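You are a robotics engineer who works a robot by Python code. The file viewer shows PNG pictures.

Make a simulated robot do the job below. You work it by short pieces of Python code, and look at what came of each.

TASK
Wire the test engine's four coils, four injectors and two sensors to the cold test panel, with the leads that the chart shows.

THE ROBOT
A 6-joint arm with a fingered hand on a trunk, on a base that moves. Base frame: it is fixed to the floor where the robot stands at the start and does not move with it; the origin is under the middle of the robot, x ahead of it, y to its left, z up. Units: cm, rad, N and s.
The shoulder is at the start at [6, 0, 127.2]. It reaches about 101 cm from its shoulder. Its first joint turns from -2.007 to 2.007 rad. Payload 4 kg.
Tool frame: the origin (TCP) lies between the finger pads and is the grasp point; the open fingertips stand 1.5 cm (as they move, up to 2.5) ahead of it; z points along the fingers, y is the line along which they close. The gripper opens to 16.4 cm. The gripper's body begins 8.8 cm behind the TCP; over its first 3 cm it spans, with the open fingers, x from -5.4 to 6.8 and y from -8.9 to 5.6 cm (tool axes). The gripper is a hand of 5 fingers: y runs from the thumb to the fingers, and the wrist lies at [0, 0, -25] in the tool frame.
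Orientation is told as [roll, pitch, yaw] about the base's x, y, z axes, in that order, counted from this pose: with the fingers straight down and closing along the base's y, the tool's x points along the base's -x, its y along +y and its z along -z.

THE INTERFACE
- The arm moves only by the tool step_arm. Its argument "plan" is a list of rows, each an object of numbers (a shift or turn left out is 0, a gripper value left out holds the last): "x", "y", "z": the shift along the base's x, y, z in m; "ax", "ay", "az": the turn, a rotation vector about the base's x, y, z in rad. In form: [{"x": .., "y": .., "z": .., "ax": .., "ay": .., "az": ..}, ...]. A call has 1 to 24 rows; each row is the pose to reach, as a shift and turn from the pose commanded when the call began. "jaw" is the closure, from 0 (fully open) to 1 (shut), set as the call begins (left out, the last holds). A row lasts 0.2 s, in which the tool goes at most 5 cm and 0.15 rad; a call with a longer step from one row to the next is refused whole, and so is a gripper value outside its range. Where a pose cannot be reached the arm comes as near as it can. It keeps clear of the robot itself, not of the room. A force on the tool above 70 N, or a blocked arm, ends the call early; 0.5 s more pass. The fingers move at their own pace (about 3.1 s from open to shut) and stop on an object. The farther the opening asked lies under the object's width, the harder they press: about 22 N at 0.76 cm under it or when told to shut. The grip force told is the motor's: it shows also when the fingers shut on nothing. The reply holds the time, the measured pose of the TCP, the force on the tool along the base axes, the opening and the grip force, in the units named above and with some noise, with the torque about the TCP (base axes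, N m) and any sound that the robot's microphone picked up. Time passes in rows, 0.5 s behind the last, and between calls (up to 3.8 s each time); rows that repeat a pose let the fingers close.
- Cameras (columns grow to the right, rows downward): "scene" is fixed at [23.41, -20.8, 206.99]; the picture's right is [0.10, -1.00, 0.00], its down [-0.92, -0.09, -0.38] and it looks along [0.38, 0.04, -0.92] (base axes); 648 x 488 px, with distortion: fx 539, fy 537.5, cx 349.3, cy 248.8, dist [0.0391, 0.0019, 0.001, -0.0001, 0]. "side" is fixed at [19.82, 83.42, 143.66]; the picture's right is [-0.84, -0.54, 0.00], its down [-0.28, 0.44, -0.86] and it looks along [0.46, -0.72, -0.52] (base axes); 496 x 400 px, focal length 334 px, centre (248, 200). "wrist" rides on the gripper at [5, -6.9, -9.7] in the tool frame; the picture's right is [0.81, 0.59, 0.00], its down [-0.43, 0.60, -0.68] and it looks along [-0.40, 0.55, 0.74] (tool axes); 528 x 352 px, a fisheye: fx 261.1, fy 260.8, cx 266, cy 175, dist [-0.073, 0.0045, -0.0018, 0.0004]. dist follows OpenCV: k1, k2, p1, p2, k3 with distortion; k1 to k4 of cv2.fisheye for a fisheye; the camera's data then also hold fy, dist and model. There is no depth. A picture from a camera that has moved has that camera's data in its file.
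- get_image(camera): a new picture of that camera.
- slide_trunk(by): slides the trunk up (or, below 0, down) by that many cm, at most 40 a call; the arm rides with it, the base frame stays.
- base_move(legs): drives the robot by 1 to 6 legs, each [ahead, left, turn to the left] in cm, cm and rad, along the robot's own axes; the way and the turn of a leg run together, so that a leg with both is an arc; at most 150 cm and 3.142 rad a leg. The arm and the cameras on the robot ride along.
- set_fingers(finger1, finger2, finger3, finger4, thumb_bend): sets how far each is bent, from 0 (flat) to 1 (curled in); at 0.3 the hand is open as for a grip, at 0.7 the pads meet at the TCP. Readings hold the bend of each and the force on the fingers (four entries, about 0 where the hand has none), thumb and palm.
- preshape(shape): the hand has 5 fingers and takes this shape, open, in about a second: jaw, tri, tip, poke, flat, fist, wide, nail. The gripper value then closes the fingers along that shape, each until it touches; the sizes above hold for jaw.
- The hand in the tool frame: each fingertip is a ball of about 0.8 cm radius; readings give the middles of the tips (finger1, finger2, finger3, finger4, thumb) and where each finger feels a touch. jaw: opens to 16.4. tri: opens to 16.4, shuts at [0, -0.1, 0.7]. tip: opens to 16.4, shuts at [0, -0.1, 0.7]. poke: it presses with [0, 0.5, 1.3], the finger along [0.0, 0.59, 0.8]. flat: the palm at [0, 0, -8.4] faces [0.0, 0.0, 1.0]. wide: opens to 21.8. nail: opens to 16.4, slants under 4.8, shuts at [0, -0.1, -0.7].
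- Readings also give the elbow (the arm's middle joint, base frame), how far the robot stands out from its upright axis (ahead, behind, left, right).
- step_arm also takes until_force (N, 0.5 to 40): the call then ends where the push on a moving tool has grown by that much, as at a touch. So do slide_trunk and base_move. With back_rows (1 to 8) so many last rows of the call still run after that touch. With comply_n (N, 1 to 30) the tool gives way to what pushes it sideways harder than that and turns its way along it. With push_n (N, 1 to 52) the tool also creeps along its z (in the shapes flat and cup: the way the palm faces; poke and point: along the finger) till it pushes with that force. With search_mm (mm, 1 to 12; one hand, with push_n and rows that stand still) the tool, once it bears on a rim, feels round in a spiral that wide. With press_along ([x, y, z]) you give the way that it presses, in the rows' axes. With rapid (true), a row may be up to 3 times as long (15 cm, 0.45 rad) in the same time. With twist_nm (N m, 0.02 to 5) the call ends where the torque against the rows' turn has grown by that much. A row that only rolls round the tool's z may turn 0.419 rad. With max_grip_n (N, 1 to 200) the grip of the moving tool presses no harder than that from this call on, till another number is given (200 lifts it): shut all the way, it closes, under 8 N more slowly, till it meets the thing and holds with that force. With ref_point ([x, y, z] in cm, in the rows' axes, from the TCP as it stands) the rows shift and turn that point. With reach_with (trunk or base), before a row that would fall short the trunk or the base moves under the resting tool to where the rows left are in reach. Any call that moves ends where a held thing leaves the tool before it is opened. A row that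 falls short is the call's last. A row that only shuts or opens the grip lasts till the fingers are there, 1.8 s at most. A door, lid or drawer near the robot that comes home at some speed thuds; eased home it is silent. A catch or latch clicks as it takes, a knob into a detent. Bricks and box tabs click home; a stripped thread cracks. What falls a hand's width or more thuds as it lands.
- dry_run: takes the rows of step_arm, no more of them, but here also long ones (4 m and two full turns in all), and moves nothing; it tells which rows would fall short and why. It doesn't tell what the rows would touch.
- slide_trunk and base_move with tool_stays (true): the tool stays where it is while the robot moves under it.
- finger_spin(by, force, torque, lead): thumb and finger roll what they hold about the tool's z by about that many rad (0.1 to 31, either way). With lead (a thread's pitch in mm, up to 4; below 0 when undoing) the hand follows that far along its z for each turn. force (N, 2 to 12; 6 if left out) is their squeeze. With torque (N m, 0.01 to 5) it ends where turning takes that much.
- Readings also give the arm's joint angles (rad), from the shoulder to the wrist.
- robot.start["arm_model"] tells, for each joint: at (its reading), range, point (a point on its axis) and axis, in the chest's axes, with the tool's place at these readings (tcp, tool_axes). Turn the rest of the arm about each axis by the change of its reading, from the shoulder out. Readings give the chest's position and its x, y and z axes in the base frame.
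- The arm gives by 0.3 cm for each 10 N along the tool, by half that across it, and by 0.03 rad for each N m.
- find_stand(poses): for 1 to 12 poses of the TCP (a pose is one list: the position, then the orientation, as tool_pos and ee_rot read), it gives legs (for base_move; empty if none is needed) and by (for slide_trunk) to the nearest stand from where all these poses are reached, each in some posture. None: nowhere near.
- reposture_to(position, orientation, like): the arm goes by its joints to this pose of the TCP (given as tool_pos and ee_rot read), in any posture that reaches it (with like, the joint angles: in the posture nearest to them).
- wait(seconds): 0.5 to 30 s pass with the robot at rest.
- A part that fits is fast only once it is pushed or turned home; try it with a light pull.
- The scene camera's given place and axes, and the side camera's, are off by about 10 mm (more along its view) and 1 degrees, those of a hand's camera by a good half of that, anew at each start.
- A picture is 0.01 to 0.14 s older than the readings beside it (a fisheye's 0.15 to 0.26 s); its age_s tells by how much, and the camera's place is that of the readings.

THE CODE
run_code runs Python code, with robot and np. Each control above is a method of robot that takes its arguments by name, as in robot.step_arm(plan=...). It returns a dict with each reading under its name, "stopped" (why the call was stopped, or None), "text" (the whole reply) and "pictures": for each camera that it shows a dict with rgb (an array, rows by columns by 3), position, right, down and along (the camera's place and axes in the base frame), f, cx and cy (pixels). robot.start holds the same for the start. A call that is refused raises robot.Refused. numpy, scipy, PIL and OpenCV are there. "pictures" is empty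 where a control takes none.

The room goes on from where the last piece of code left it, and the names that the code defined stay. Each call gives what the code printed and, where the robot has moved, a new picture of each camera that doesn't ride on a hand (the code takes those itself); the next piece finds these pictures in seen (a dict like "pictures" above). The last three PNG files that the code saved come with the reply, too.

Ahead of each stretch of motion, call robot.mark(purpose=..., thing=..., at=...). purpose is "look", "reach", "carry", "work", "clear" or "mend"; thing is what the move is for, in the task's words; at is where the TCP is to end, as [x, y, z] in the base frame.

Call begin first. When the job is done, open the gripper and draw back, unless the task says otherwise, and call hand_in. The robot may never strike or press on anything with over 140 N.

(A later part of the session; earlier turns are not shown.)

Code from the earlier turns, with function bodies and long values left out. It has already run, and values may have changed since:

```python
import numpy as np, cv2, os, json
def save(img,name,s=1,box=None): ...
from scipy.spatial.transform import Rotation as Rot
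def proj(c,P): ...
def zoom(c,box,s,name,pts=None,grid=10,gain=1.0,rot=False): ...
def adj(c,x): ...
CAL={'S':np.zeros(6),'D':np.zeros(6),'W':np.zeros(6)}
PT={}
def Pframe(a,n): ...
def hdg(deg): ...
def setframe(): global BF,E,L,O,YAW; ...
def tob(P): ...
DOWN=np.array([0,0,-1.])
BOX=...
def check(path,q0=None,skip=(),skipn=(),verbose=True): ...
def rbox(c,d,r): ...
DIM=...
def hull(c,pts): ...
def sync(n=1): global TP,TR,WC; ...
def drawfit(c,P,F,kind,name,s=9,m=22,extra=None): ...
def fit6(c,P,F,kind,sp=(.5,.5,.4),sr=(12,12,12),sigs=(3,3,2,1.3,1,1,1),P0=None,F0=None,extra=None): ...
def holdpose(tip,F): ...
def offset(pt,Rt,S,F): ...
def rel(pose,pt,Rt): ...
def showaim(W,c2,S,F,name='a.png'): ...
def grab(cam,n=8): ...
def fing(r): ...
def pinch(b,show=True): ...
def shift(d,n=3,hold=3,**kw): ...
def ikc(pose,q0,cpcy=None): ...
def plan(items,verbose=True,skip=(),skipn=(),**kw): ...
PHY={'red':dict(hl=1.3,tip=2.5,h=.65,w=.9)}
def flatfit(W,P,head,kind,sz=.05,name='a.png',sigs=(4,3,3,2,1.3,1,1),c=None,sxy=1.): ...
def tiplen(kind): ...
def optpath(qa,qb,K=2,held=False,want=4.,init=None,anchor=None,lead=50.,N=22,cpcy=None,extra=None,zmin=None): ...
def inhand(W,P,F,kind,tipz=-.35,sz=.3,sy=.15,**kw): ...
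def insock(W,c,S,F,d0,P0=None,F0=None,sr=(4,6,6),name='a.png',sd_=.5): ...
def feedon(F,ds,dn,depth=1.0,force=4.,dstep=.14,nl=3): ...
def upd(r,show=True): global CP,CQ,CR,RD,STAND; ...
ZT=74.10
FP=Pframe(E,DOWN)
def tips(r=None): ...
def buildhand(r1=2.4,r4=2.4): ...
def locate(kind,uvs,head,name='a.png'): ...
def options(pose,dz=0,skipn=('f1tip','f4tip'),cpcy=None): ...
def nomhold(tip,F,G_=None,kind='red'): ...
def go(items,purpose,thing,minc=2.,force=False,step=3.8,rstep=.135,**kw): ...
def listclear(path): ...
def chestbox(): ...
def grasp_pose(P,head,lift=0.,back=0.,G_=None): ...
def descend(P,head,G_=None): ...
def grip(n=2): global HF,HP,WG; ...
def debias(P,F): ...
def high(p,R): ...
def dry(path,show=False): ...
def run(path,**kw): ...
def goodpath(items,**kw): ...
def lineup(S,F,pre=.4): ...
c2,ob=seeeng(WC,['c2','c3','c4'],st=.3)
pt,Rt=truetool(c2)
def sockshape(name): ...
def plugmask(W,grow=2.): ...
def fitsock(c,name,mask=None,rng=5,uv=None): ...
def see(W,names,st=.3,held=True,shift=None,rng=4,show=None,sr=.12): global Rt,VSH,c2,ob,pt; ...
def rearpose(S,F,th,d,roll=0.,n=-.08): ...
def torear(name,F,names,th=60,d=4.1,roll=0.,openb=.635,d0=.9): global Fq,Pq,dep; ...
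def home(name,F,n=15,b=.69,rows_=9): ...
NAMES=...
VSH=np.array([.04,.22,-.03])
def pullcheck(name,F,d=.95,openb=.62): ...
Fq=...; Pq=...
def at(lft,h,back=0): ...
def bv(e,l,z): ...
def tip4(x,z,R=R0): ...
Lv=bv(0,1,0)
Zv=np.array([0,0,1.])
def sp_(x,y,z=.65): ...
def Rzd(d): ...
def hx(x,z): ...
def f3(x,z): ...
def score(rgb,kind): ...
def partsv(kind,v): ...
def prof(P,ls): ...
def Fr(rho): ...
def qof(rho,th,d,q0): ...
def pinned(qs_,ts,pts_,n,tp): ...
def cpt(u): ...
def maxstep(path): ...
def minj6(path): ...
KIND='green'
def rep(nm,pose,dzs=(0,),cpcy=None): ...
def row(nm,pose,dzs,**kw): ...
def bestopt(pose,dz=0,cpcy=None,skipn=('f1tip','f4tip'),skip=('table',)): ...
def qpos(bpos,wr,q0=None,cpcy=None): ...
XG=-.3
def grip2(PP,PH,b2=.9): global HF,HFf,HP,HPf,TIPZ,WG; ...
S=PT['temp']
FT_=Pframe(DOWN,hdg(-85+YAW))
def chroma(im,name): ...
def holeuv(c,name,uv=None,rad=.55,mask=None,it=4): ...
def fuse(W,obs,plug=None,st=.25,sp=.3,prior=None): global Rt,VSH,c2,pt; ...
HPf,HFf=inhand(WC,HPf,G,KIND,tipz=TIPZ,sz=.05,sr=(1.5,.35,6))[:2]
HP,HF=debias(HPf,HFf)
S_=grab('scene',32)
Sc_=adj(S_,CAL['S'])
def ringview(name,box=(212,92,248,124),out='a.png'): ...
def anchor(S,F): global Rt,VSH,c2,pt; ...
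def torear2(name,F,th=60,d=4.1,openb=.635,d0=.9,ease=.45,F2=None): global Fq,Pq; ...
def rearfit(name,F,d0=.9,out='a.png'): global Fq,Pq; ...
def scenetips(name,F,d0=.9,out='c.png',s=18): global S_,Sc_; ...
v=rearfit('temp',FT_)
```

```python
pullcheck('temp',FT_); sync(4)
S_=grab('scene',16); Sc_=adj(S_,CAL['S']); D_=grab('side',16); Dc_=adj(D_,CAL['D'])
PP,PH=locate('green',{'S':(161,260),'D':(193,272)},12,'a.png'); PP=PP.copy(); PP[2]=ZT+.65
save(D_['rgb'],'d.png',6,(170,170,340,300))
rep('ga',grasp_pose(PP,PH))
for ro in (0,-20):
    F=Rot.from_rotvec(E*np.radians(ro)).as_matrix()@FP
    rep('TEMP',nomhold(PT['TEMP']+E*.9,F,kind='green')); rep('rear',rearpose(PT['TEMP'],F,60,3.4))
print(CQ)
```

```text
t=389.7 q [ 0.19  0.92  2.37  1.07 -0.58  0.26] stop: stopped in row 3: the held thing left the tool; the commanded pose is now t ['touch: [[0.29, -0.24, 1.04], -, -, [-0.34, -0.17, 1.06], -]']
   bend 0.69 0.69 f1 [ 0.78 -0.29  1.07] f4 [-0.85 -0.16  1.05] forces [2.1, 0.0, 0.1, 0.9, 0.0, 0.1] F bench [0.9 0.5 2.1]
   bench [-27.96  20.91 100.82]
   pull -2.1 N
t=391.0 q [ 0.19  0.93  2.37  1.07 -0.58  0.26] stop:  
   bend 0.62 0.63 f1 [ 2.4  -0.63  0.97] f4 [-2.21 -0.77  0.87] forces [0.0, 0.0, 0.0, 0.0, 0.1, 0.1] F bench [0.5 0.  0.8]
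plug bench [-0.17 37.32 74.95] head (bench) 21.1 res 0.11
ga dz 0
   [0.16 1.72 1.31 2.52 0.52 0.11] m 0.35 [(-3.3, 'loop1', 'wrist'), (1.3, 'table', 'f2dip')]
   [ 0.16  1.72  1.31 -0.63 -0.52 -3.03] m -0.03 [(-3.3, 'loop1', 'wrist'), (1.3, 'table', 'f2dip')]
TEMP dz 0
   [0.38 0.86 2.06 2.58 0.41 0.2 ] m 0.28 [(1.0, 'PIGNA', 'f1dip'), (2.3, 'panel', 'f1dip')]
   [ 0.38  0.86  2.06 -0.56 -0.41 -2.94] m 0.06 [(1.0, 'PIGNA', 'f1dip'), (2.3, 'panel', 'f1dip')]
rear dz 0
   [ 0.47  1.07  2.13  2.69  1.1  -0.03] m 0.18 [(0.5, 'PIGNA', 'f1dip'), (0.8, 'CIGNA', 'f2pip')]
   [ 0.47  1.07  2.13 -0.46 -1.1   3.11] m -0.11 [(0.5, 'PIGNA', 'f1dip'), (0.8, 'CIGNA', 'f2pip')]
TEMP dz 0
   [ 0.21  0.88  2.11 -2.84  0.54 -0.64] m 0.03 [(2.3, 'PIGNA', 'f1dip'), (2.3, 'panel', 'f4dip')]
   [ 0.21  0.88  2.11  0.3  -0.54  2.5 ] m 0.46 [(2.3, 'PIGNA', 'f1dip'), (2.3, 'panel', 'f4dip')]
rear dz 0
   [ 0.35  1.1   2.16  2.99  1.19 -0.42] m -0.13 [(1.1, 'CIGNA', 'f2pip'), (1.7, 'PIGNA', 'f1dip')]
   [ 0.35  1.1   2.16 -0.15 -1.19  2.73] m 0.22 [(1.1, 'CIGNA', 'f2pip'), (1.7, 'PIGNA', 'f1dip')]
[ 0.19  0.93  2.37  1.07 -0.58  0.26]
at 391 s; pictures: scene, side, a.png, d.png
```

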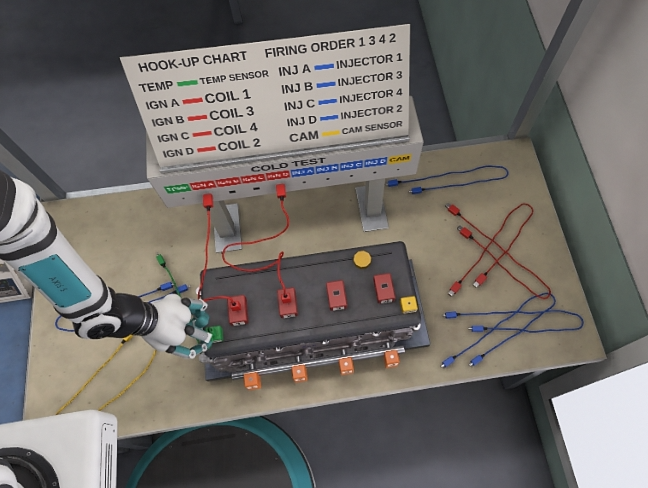

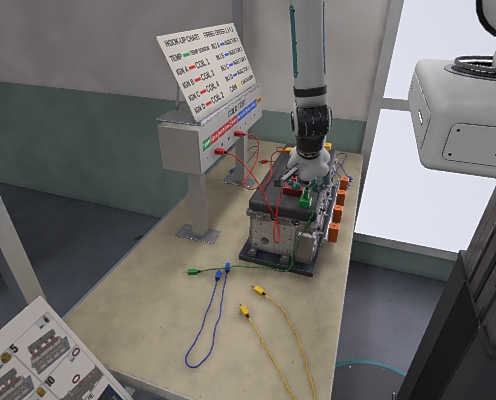

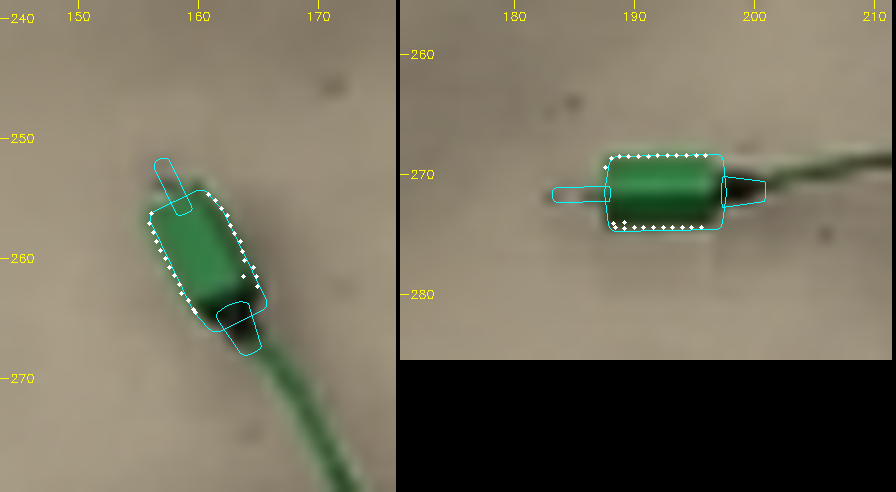

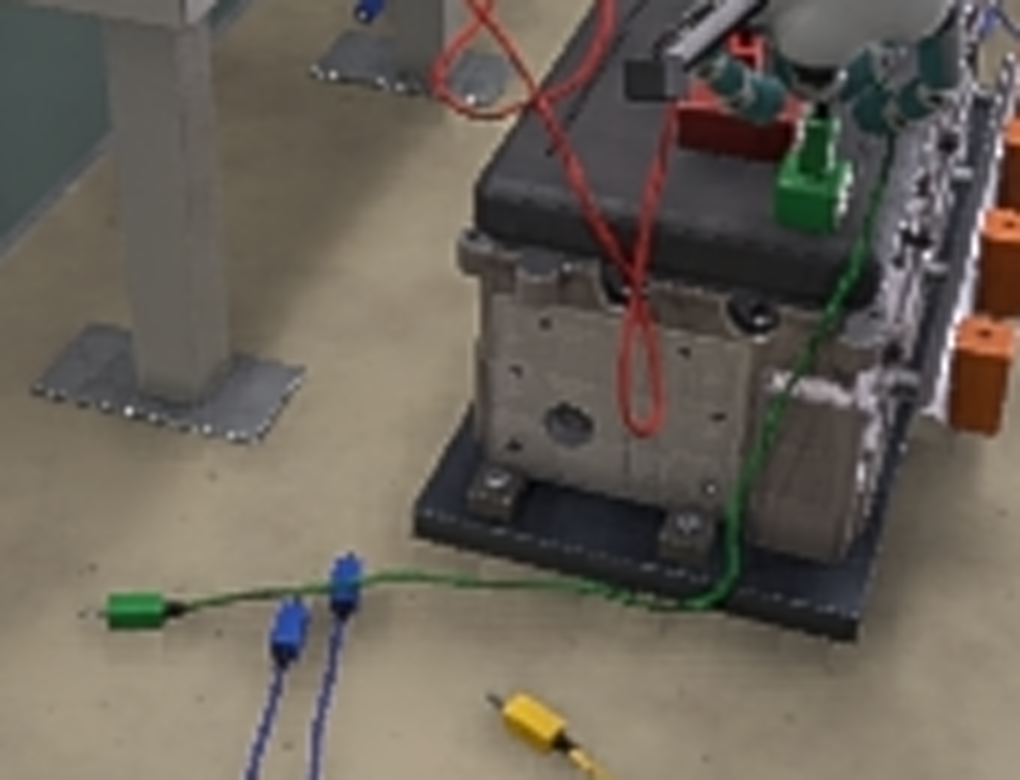

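```python
BOX['loop1']=([-22,22,84],[-17,30,96]); BOX['loop1b']=([-17,19,94],[-9,24,101])
q1=np.array(ikc((TP+bv(0,2.5,3.5),TR),CQ))
qg=np.array(ikc(grasp_pose(PP,PH,4,2),np.array([.16,1.72,1.31,2.52,.52,.11]))); 
qg2=np.array(ikc(grasp_pose(PP+Lv*2,PH,11,3),qg))
wa=qpos([-18,35,100],[1.6,-.25,.2],q1)
K_=optpath(q1,qg2,K=1,held=False,want=6,init=[wa])
path=goodpath([q1]+K_+[qg2,qg]); listclear(path)
```

```text
opt cost 6.4, 2 s
rows 17 margin 0.14 dq 0.27 q end [0.19 1.6  1.5  2.55 0.57 0.04] min clear [(-0.8, 'loop1', 'hous', 16), (-0.4, 'loop1', 'hous', 15)] end (-0.8, 'loop1', 'hous', 16)
   way [[-28, 22, 103], [-28, 25, 104], [-28, 29, 104], [-27, 33, 103], [-25, 37, 103], [-22, 40, 103], [-19, 42, 103], [-16, 43, 102], [-13, 44, 101], [-11, 44, 100], [-9, 44, 98], [-7, 43, 96], [-5, 41, 93], [-4, 39, 89], [-4, 37, 85], [-3, 36, 81], [-3, 36, 79]] min|j6| 0.019
0 [-28.  22. 103.] [ 0.15  0.86  2.41  1.14 -0.57  0.22] [(0.5, 'Ptemp', 'f1tip'), (3.2, 'loop2', 'f1tip')]
2 [-28.  29. 104.] [-0.02  0.79  2.4   1.65 -0.42  0.02] [(6.4, 'loop2', 'f1tip'), (6.9, 'loop1', 'f1tip')]
4 [-25.  37. 103.] [-0.11  0.78  2.32  2.03 -0.24 -0.11] [(7.9, 'loop1', 'f1tip'), (11.0, 'loop2', 'f2pip')]
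6 [-19.  42. 103.] [-0.12  0.78  2.24  2.26 -0.08 -0.14] [(12.2, 'loop1', 'f2pip'), (14.1, 'loop1b', 'f2pip')]
8 [-13.  44. 101.] [-0.08  0.85  2.15  2.38  0.12 -0.11] [(12.3, 'loop1', 'f2pip'), (15.1, 'loop1b', 'f2pip')]
10 [-9. 44. 98.] [-0.01  0.99  2.05  2.49  0.33 -0.08] [(11.2, 'loop1', 'f2pip'), (13.5, 'loop1b', 'kn')]
12 [-5. 41. 93.] [ 0.08  1.19  1.91  2.58  0.53 -0.03] [(7.2, 'loop1', 'kn'), (7.8, 'panel', 'cam')]
14 [-4. 37. 85.] [0.16 1.42 1.71 2.61 0.6  0.01] [(2.5, 'loop1', 'hous'), (3.8, 'loop1b', 'wrist')]
16 [-3. 36. 79.] [0.19 1.6  1.5  2.55 0.57 0.04] [(-0.8, 'loop1', 'hous'), (0.9, 'loop1b', 'wrist')]
at 391 s; pictures: none, as the robot has not moved
```

```python
def goodpath2(items,show=True,**kw):
    best=None
    for st,rs in ((4.0,.135),(3.7,.128),(4.3,.142),(3.4,.12),(4.0,.124),(3.6,.138),(4.4,.13),(3.1,.11),(3.3,.13),(3.8,.115)):
        p=plan(items,verbose=False,step=st,rstep=rs); m=minj6(p); ms=maxstep(p)
        if ms[0]>4.9 or ms[1]>.148: continue
        if best is None or m>best[0]: best=(m,p)
        if m>.035: break
    m,path=best; check(path); ok=dry(path)
    print('   way',[tob(p).round().astype(int).tolist() for p,_ in path[::max(1,len(path)//9)]],'min|j6| %.3f'%m,'dry',ok)
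    return path if ok else None
path=goodpath2([q1]+K_+[qg2,qg])
if path:
    robot.mark(purpose='reach',thing='green lead, second plug',at=grasp_pose(PP,PH)[0].round(1).tolist())
    r=run(path); fing(r); sync(8); save(WC['rgb'],'w.png',2)
    o=flatfit(WC,PP,PH,'green'); PP,PH=o[:2]
```

```text
rows 20 margin 0.13 dq 0.24 q end [0.19 1.6  1.5  2.55 0.57 0.04] min clear [(-0.8, 'loop1', 'hous', 19), (-0.6, 'loop1', 'hous', 18)] end (-0.8, 'loop1', 'hous', 19)
   way [[-28, 22, 102], [-29, 27, 104], [-27, 33, 103], [-23, 39, 103], [-18, 42, 103], [-13, 44, 101], [-9, 44, 98], [-5, 41, 93], [-4, 38, 87], [-3, 36, 81]] min|j6| 0.044 dry True
t=395.6 q [0.19 1.59 1.51 2.56 0.58 0.04] stop:  
   err [-0.13 -0.04 -0.04] [ 0.15  0.09 -0.23] bench [-3.33 36.14 79.45]
   bend 0.62 0.62 f1 [ 2.4  -0.63  0.97] f4 [-2.27 -0.85  0.91] forces [0.1, 0.0, 0.0, 0.0, 0.0, 0.0] F bench [ 0.5  0.2 -0.4]
flat: bench [-0.1  37.54 74.77] head 35.5 (bench 21.8) moved [0.01 0.23 0.02 0.75] sd [0.01 0.02 0.04 0.27] cost 17
at 396 s; pictures: scene, side, w.png, a.png
```

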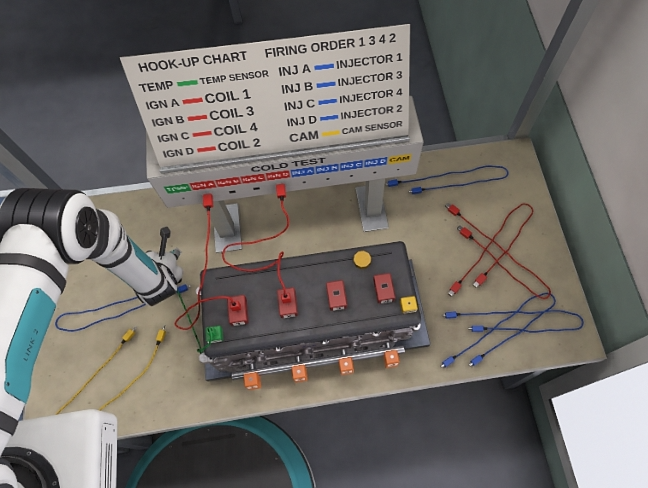

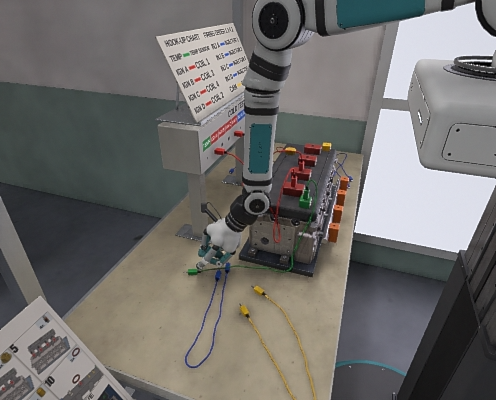

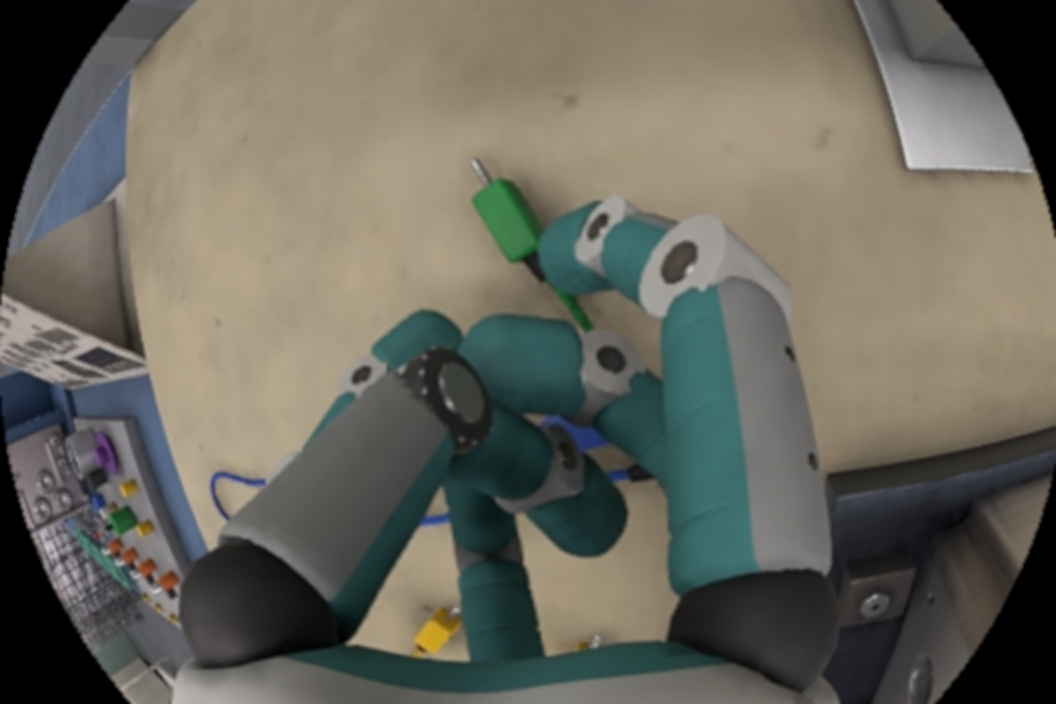

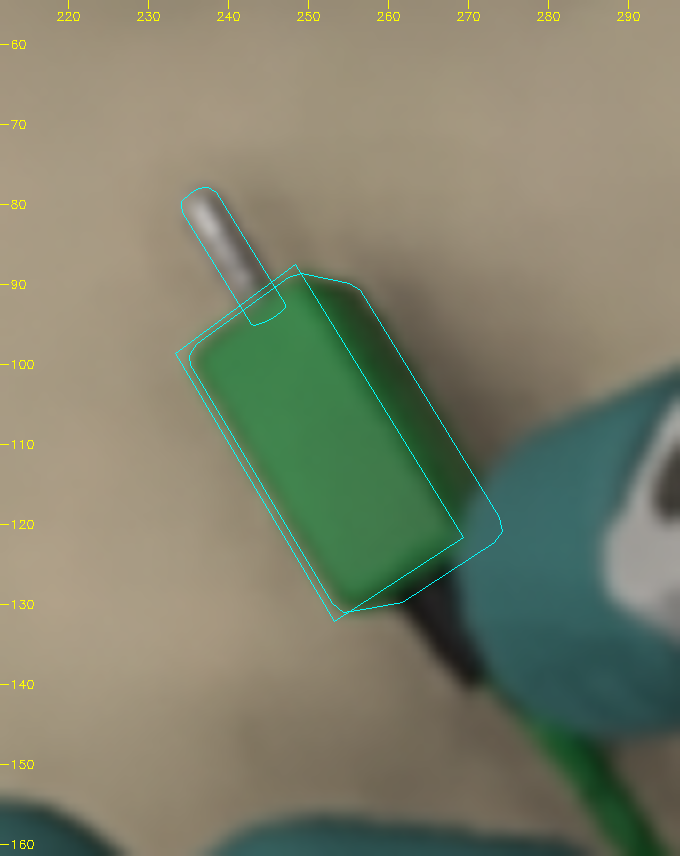

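```python
def take(PP,PH,hmax=1.08):
    PP,PH,o_,h_=descend(PP,PH); o_=np.array(o_); m=o_.mean(0)
    tw=(TR@tips().T).T+TP; h=float(tw[:,2].mean()-ZT)
    if abs(m[1])>.4 or m[0]<XG-.25 or m[0]>XG+.65 or h>hmax or h<.6:
        F=Pframe(hdg(PH),DOWN); shift(F[:,0]*(XG+.15-m[0])-F[:,1]*m[1]+Zv*(.9-h),n=1,hold=0); sync(6); PP,PH=flatfit(WC,PP,PH,KIND)[:2]
    grip2(PP,PH); return PP,PH
PP,PH=take(PP,PH)
```

```text
t=397.2 q [0.16 1.72 1.31 2.49 0.52 0.12] stop:  
   err [ 0.11 -0.13 -0.02] [-0.04  0.1   0.12] bench [-1.17 36.92 75.46]
   bend 0.62 0.62 f1 [ 2.4  -0.63  0.97] f4 [-2.27 -0.85  0.91] forces [0.1, 0.0, 0.0, 0.0, 0.0, 0.0] F bench [ 0.2 -0.3  0.6]
flat: bench [-0.09 37.37 74.76] head 36.0 (bench 22.2) moved [ 0.04 -0.16  0.01  0.44] sd [0.01 0.03 0.05 0.55] cost 25
   tips in plug frame [[-0.11, 2.42, -0.26], [0.06, -2.25, -0.44]] over bench [0.93 1.1 ]
t=398.3 q [0.16 1.72 1.31 2.49 0.52 0.12] stop:  ['touch: [[0.67, -0.27, 0.45], -, -, [-0.66, -0.35, 0.52], -]']
   bend 0.69 0.69 f1 [ 1.17 -0.29  0.85] f4 [-1.29 -0.29  0.82] forces [6.4, 0.0, 0.1, 6.2, 0.1, 0.0] F bench [0.1 0.1 0.3]
t=399.2 q [0.16 1.72 1.31 2.49 0.52 0.12] stop:  ['touch: [[0.75, -0.29, 0.48], -, -, [-0.67, -0.3, 0.51], -]']
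   bend 0.69 0.69 f1 [ 1.17 -0.29  0.85] f4 [-1.29 -0.29  0.82] forces [7.6, 0.0, 0.0, 7.1, 0.0, 0.1] F bench [ 0.6 -0.1  0.7]
   tips over bench [0.87 0.89] TIPZ -0.23
in hand: shift [ 0.04 -0.02  0.18] roll,pitch,yaw [-2.2 -0.1 -2.9] sd [0.02, 0.04, 0.07, 1.37, 1.24, 1.17] cost 29 co [-0.12, 0.0] tips [[-0.32, 1.19, -0.16], [-0.21, -1.27, -0.28]]
at 399 s; pictures: scene, side, a.png
```

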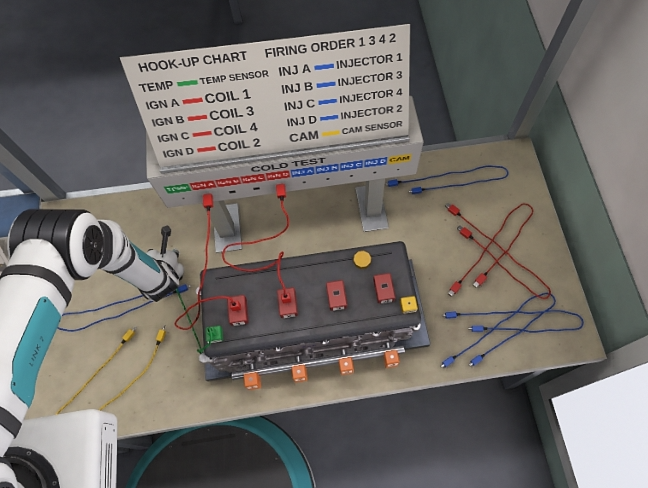

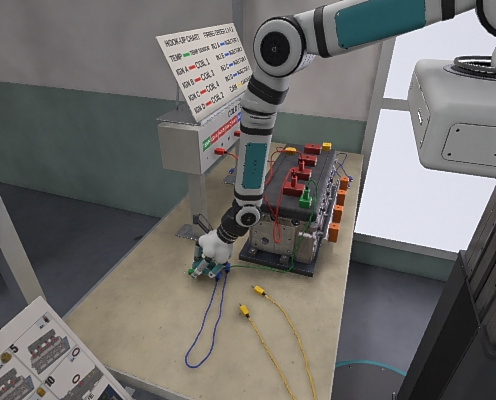

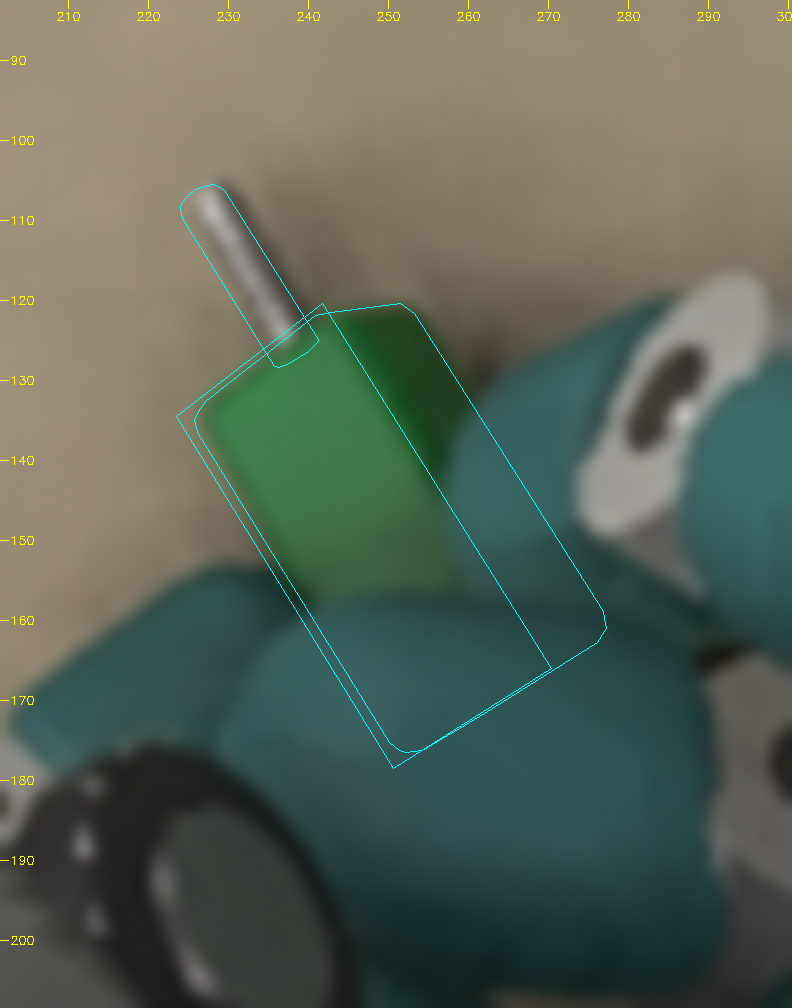

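```python
S=PT['TEMP']; goal=holdpose(S-E*1.6,FP)
q1=np.array(ikc((TP+bv(0,1.2,5),TR),CQ))
qt=np.array(ikc(goal,np.array([.38,.86,2.06,2.58,.41,.2]))); qt2=np.array(ikc((goal[0]+bv(-2.5,3,2),goal[1]),qt))
wa=qpos([-7,39,98],[2.55,.5,.15],q1)
path=goodpath2([q1,wa,qt2,qt]); listclear(path)
```

```text
rows 13 margin 0.17 dq 0.13 q end [0.4  0.85 2.11 2.6  0.45 0.23] min clear [(-0.7, 'loop1', 'wrist', 0), (0.8, 'PIGNA', 'f1dip', 12)] end (0.8, 'PIGNA', 'f1dip', 12)
   way [[-1, 37, 78], [-1, 38, 81], [-2, 38, 85], [-4, 39, 88], [-5, 39, 92], [-7, 39, 95], [-7, 39, 99], [-7, 37, 102], [-7, 34, 104], [-7, 30, 106], [-8, 27, 108], [-6, 24, 107], [-5, 23, 106]] min|j6| 0.454 dry True
0 [-1. 37. 78.] [0.15 1.66 1.38 2.52 0.53 0.1 ] [(-0.7, 'loop1', 'wrist'), (2.1, 'loop1b', 'wrist')]
2 [-2. 38. 85.] [0.14 1.44 1.64 2.55 0.53 0.09] [(3.7, 'loop1', 'hous'), (4.3, 'loop1b', 'wrist')]
4 [-5. 39. 92.] [0.13 1.22 1.89 2.55 0.52 0.12] [(4.5, 'panel', 'cam'), (5.4, 'loop1', 'kn')]
6 [-7. 39. 99.] [0.13 1.01 2.08 2.55 0.5  0.15] [(5.2, 'panel', 'cam'), (7.9, 'loop1', 'f2pip')]
8 [ -7.  34. 104.] [0.22 0.86 2.18 2.62 0.49 0.16] [(4.0, 'panel', 'cam'), (5.4, 'ch1', 'cam')]
10 [ -8.  27. 108.] [0.33 0.77 2.24 2.69 0.49 0.17] [(5.2, 'PIGNA', 'f1dip'), (5.7, 'panel', 'f1tip')]
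12 [ -5.  23. 106.] [0.4  0.85 2.11 2.6  0.45 0.23] [(0.8, 'PIGNA', 'f1dip'), (2.3, 'CIGNA', 'f1tip')]
at 399 s; pictures: scene, side
```

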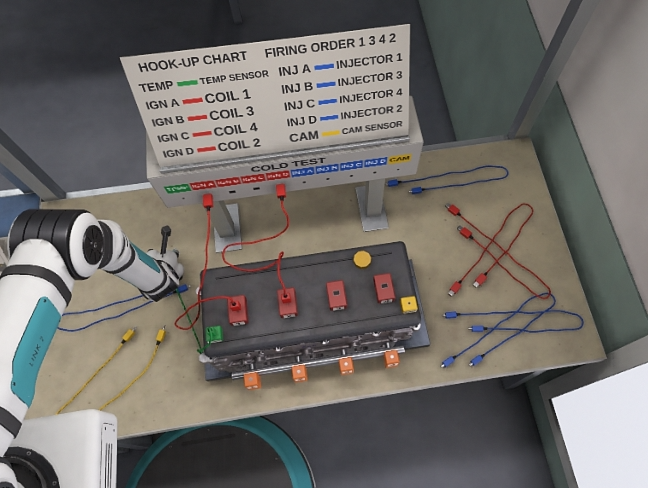

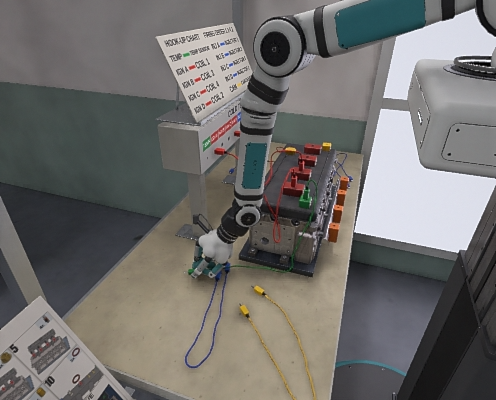

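```python
robot.mark(purpose='carry',thing='green lead to TEMP',at=holdpose(S+E*.8,FP)[0].round(1).tolist())
r=run(path); fing(r); sync(10); save(WC['rgb'],'w.png',2)
HPf,HFf=inhand(WC,HPf,HFf,KIND,tipz=TIPZ,sz=.05,sr=(1.5,1.0,6))[:2]; HP,HF=debias(HPf,HFf)
VSH=np.array([.05,.1,0])
see(WC,['TEMP','IGNB','IGNC'],st=.3,show='b.png',rng=7); offset(pt,Rt,S,FP); showaim(WC,c2,S,FP,'a.png')
```

```text
t=402.4 q [0.4  0.84 2.12 2.6  0.45 0.23] stop:  ['touch: [[0.7, -0.16, 0.36], -, -, [-0.71, -0.2, 0.43], -]']
   err [-0.01  0.09  0.12] [ 0.03 -0.08 -0.24] bench [ -5.29  23.23 105.86]
   bend 0.69 0.69 f1 [ 1.18 -0.21  0.73] f4 [-1.38 -0.18  0.79] forces [7.0, 0.0, 0.0, 7.0, 0.1, 0.0] F bench [ 0.5  0.1 -0.3]
in hand: shift [-0.02 -0.02  0.18] roll,pitch,yaw [-1.5 -0.1  0.3] sd [0.01, 0.02, 0.04, 0.79, 0.79, 0.58] cost 24 co [0.02, 0.0] tips [[-0.33, 1.21, -0.23], [-0.33, -1.35, -0.23]]
view shift (bench) [ 0.09 -0.1  -0.01] rot [-0.01 -0.   -0.  ] sd [0.07 0.11 0.28] res {'TEMP': [0.0, -0.0]}
   total view shift [ 0.14  0.   -0.01]
tip from socket (along,side,down) [-1.5   0.06 -0.11] angles [0.7 0.1 3.4]
at 403 s; pictures: scene, side, w.png, b.png, a.png
```

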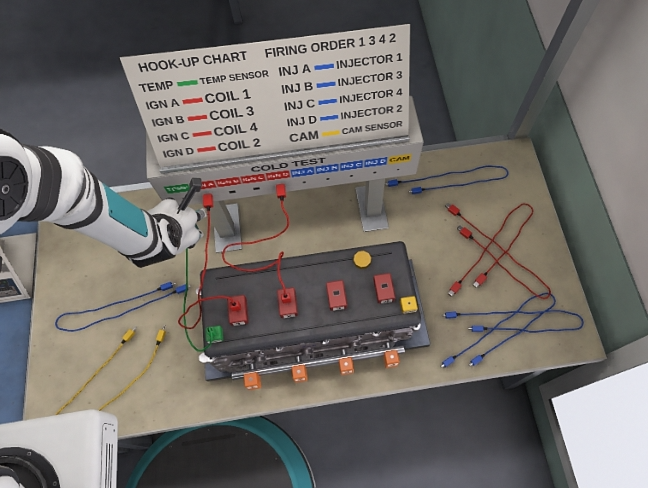

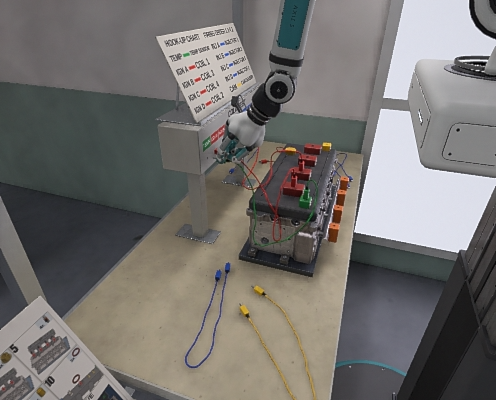

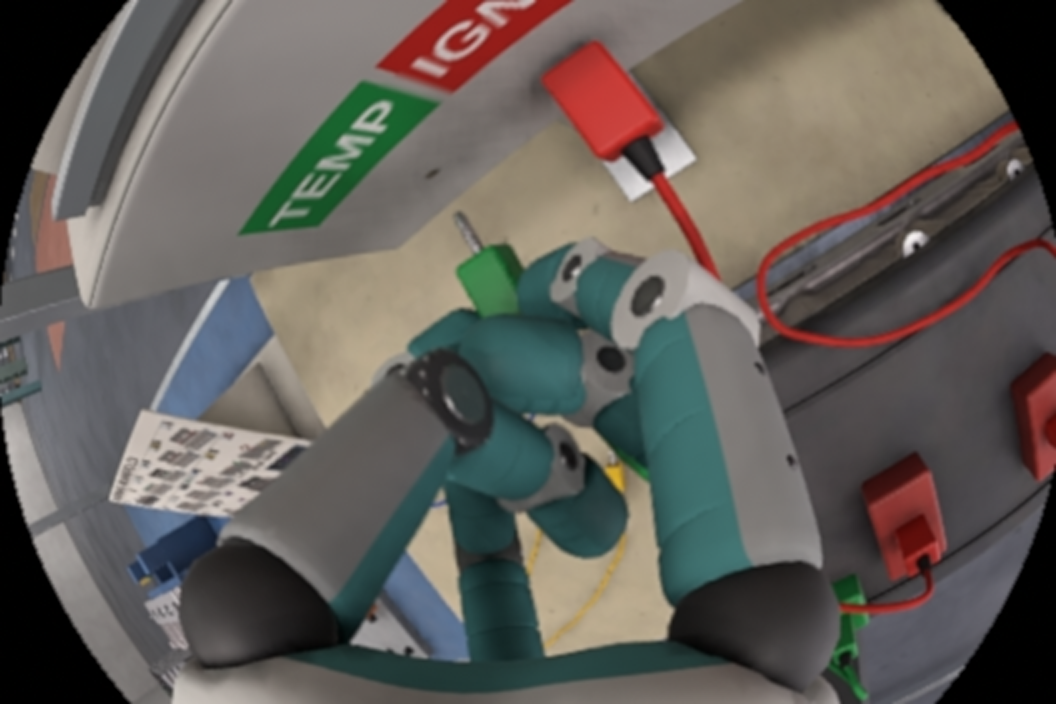

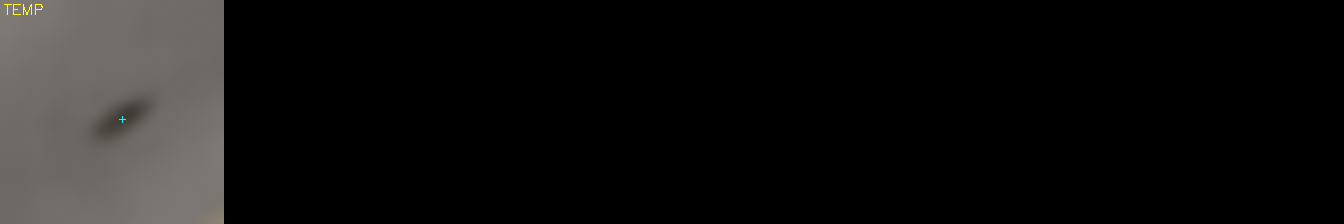

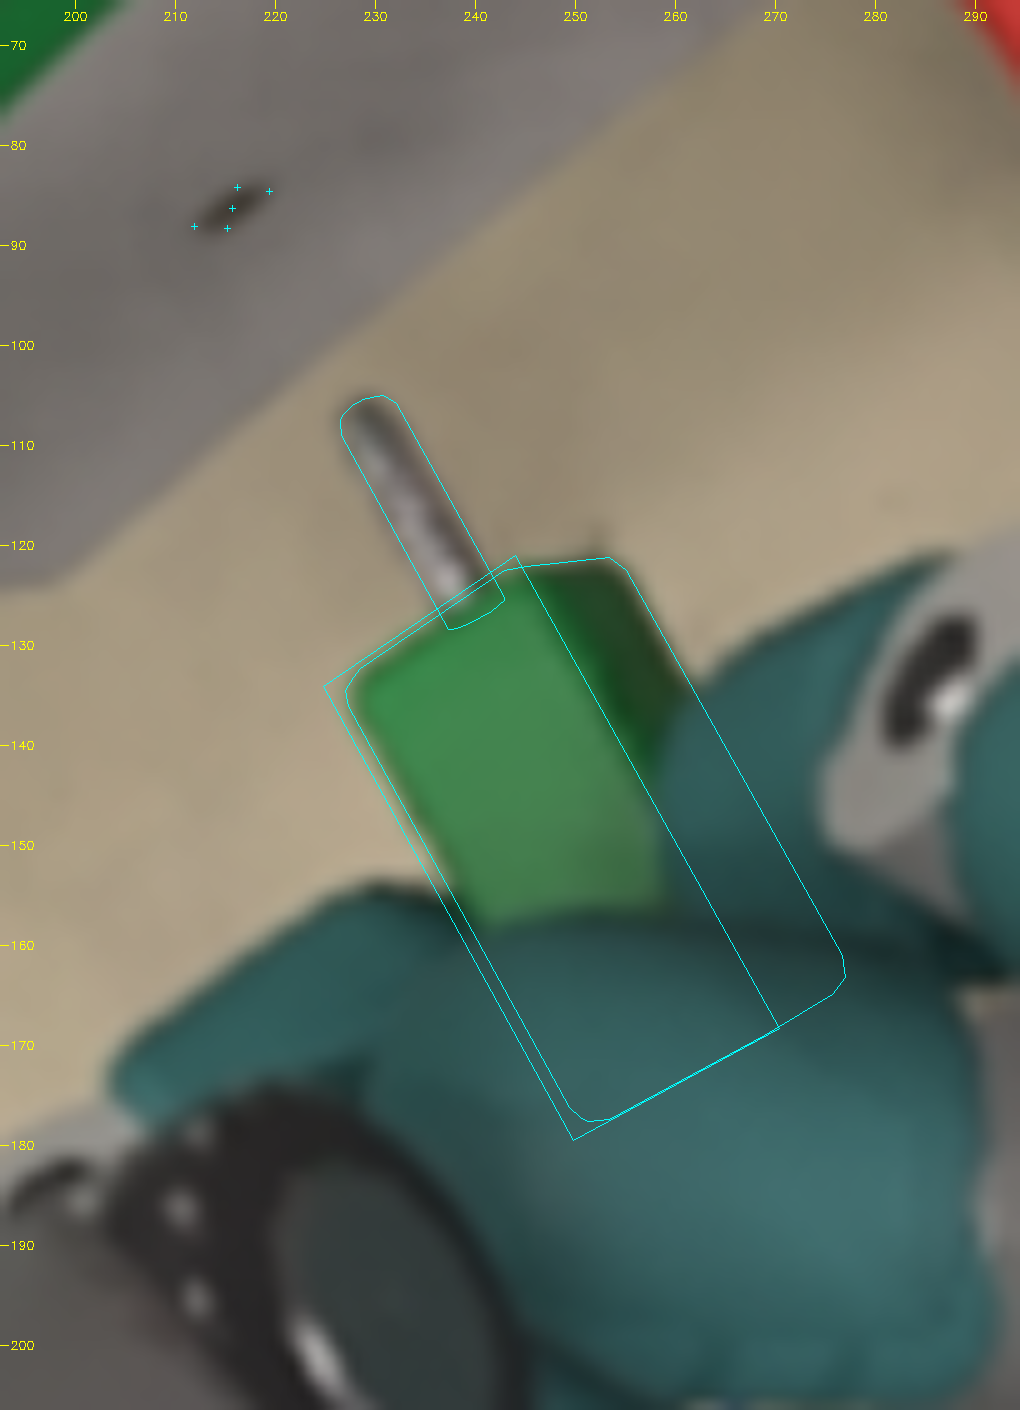

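```python
print(list(PT.keys()))
def plugmark(name,F,kind,out='b.png'):
    """a seated plug as landmark: pixel of its centre in the hand camera, and its place by size"""
    P0=PT[name]-F[:,0]*(PHY[kind]['hl']+.02); o=fit6(c2,P0,F,kind,sp=(.2,.2,.3),sr=(3,2,2)); P,Fq=o[:2]
    drawfit(c2,P,Fq,kind,out,6); m=P+Fq[:,0]*PHY[kind]['hl']
    print('   landmark',name,'off',((m-PT[name])@F).round(2),'angles',o[2]['x'][3:6],'cost',o[2]['cost']); return proj(c2,m)[0]
uT=ob['TEMP'] if isinstance(ob['TEMP'],np.ndarray) else np.array(ob['TEMP']); print(uT)
uA=plugmark('IGNA',FP,'red'); print(uA,proj(c2,PT['IGNA']))
D_=grab('side',24); Dc_=adj(D_,CAL['D'])
drawfit(Dc_,pt+Rt@HP,Rt@HF,KIND,'c.png',20,m=12,extra=[proj(Dc_,S)[0]]+[proj(Dc_,pt+Rt@x)[0] for x in tips()])
```

```text
['CAM', 'IGNA', 'IGNB', 'IGNC', 'IGND', 'INJA', 'INJB', 'INJC', 'INJD', 'TEMP', 'bolt1', 'bolt2', 'c1', 'c2', 'c3', 'c4', 'cam', 'ebl', 'fLfl', 'fLfr', 'fRbl', 'fRfl', 'fRfr', 'i1', 'i2', 'i3', 'i4', 'oil', 'r1a', 'r1b', 'r2a', 'r2b', 'temp', 'ya', 'yb']
[215.76  86.38]
   landmark IGNA off [-0.13 -0.04  0.  ] angles [0.48, 0.34, 1.55] cost 43
[287.39  31.78] [[286.58  29.71]]
at 403 s; pictures: b.png, c.png
```

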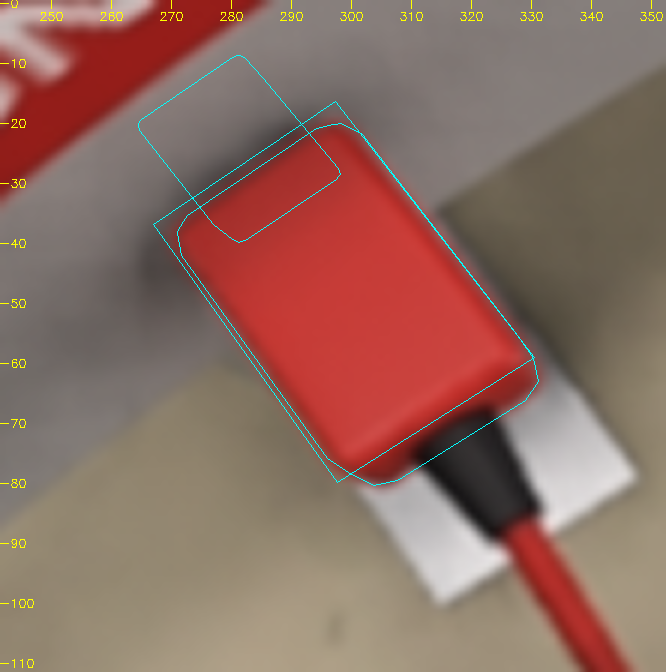

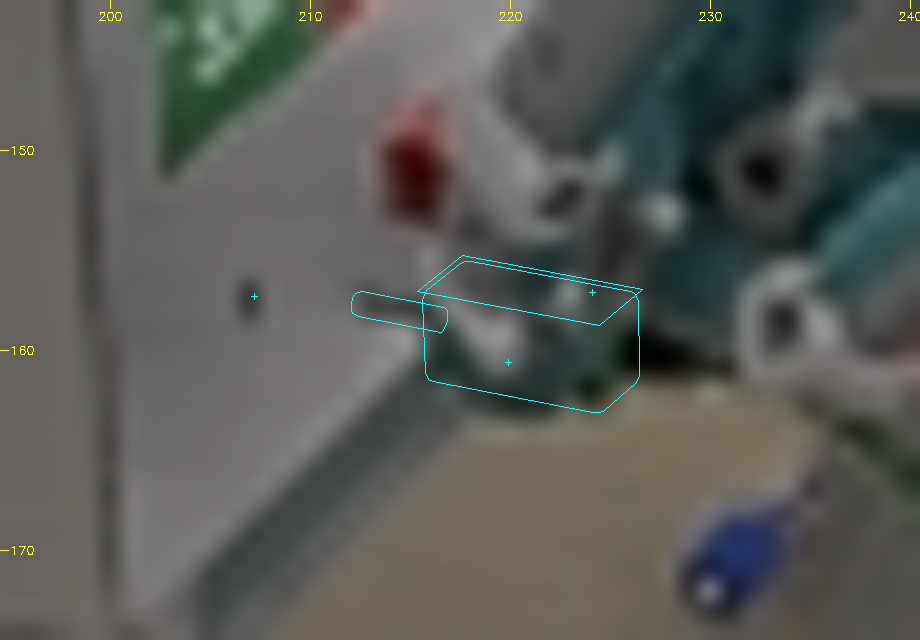

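```python
VSH=VSH+np.array([0,0,.07]); fuse(WC,{'TEMP':uT},st=.05)
lineup(S,FP,.45); sync(10)
HPf,HFf=inhand(WC,HPf,HFf,KIND,tipz=TIPZ,sz=.05,sr=(1.5,.6,6))[:2]; HP,HF=debias(HPf,HFf)
see(WC,['TEMP'],st=.12,rng=6); offset(pt,Rt,S,FP); uA=plugmark('IGNA',FP,'red'); showaim(WC,c2,S,FP,'a.png')
D_=grab('side',24); Dc_=adj(D_,CAL['D'])
drawfit(Dc_,pt+Rt@HP,Rt@HF,KIND,'c.png',20,m=12,extra=[proj(Dc_,S)[0],proj(Dc_,pt+Rt@(HP-HF[:,0]*1.9))[0]])
```

```text
fused view shift [ 0.12 -0.02  0.05] sd [0.02 0.02 0.04] res [0.2 0. ]
t=404.8 q [0.4  0.86 2.08 2.5  0.44 0.26] stop:  ['touch: [[0.73, -0.17, 0.4], -, -, [-0.74, -0.11, 0.46], -]']
   err [ 0.05  0.06 -0.19] [0.07 0.07 0.32] bench [ -4.15  23.17 105.5 ]
   bend 0.69 0.69 f1 [ 1.18 -0.21  0.73] f4 [-1.38 -0.18  0.79] forces [7.0, 0.0, 0.0, 7.1, 0.0, 0.1] F bench [-0.2  0.1 -0.2]
in hand: shift [-0.02 -0.03  0.18] roll,pitch,yaw [-1.4 -0.1  0.9] sd [0.01, 0.02, 0.04, 0.78, 0.55, 0.52] cost 26 co [-0.11, 0.0] tips [[-0.32, 1.22, -0.24], [-0.35, -1.34, -0.23]]
view shift (bench) [-0.03  0.11  0.04] rot [0.02 0.02 0.01] sd [0.04 0.05 0.11] res {'TEMP': [-0.0, 0.0]}
   total view shift [0.09 0.09 0.09]
tip from socket (along,side,down) [-0.41 -0.17  0.15] angles [ 0.2 -0.1  0.2]
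   landmark IGNA off [-0.11 -0.08  0.14] angles [0.5, -1.25, 1.77] cost 49
at 405 s; pictures: scene, side, b.png, a.png, c.png
```

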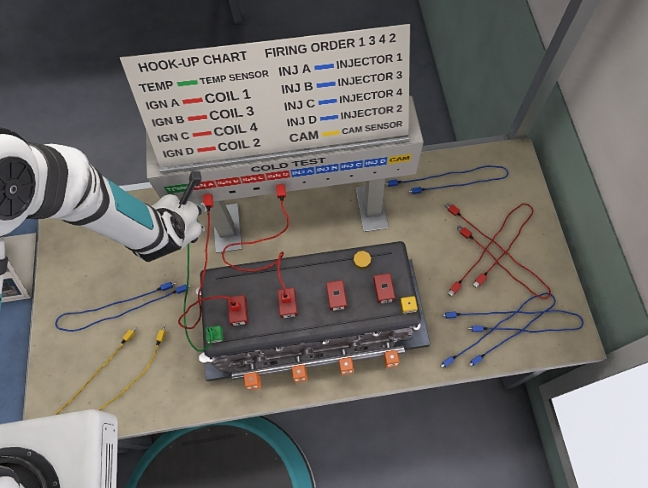

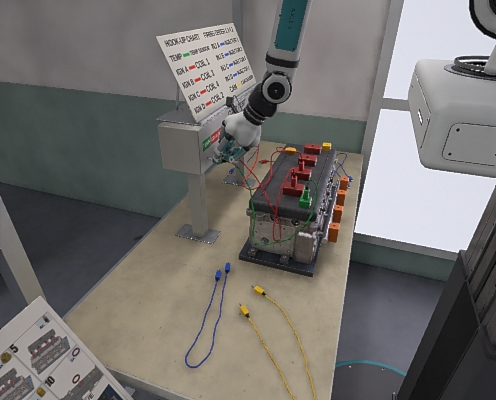

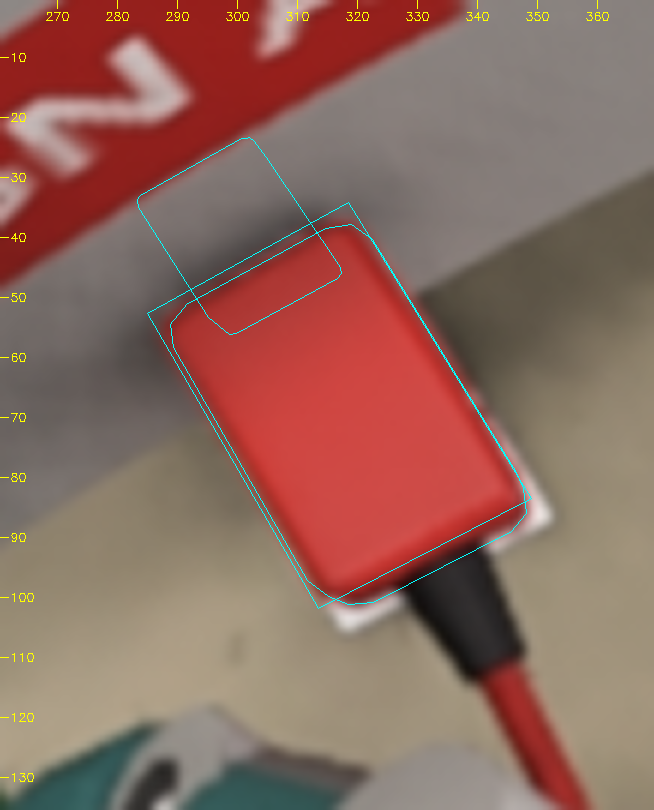

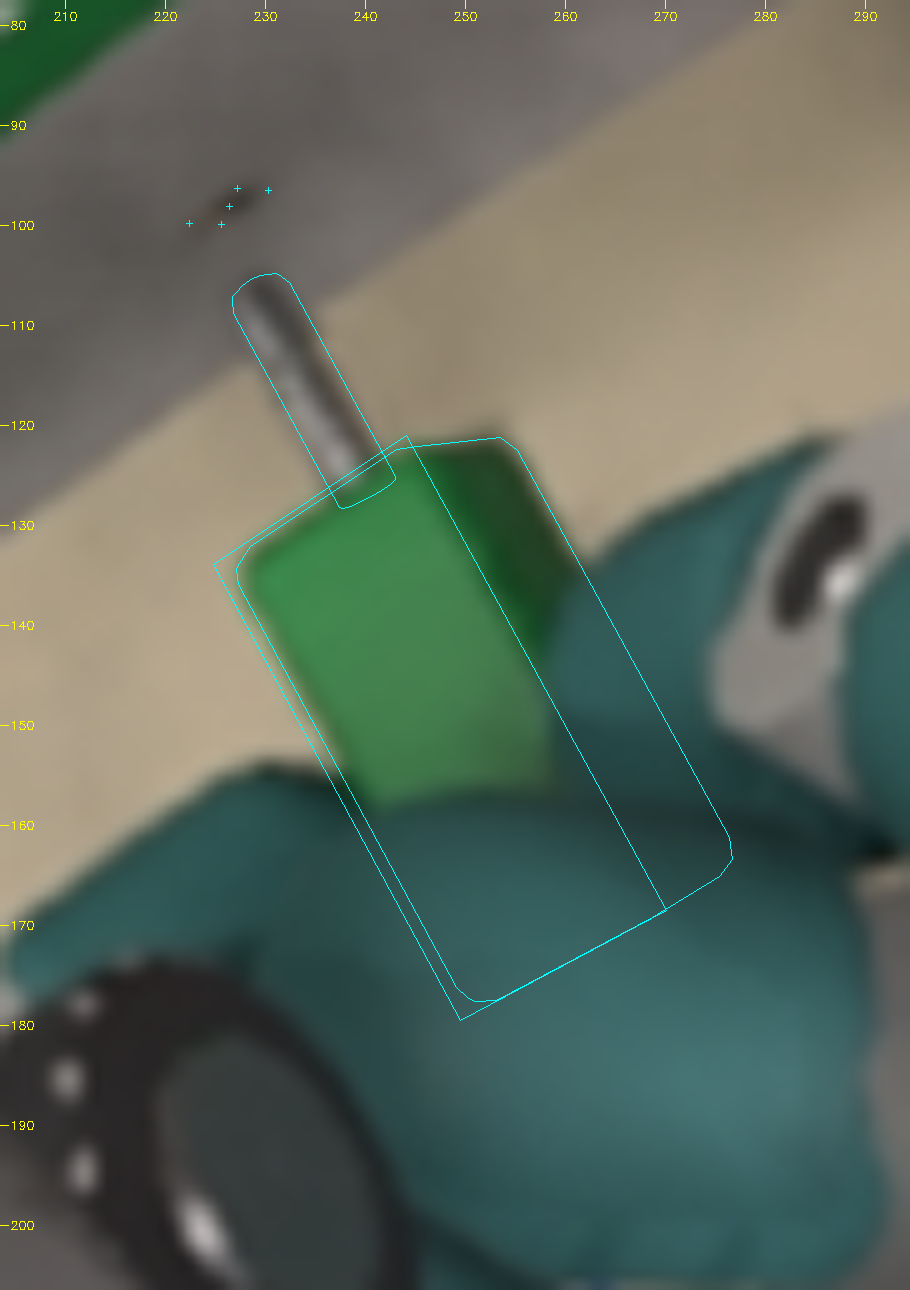

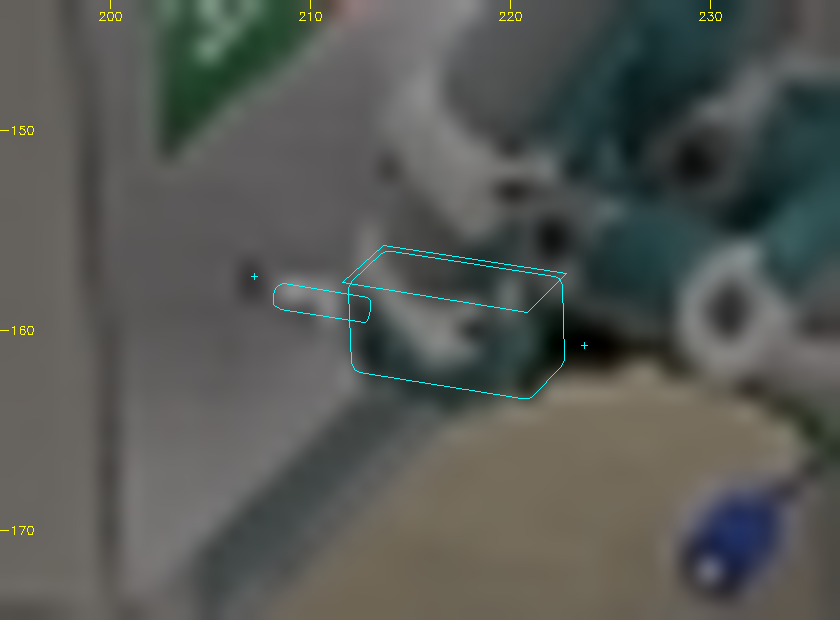

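```python
robot.mark(purpose='work',thing='plug in TEMP',at=(TP+E*1.3).round(1).tolist())
feedon(FP,.11,-.02,1.35,3.0); sync(10); print([l for l in RD['text'].split('\n') if 'heard' in l])
def pinview(out='a.png',box=(212,90,262,140),s=14):
    im=WC['f32'] if 'f32' in WC else WC['rgb'].astype(float); crop=im[box[1]:box[3],box[0]:box[2]]; lo,hi=np.percentile(crop,[1,99])
    c=dict(WC); c['rgb']=np.clip((im-lo)*255/(hi-lo),0,255).astype(np.uint8); c.pop('f32',None); zoom(c,box,s,out)
pinview()
D_=grab('side',16); zoom(D_,(195,145,230,172),20,'c.png')
```

```text
t=407.5 q [0.39 0.87 2.05 2.49 0.42 0.28] stop: stopped in row 10: the force on the tool changed by as much as was asked; t ['touch: [[0.73, 0.06, 0.41], -, -, [-0.69, -0.16, 0.33], -]']
   bend 0.7 0.69 f1 [1.23 0.03 0.68] f4 [-1.28 -0.12  0.72] forces [8.1, 0.1, 0.0, 8.1, 0.0, 0.0] F bench [-1.3  0.1 -0.8]
   moved [ 0.98 -0.04 -0.09]
[]
at 407 s; pictures: scene, side, a.png, c.png
```

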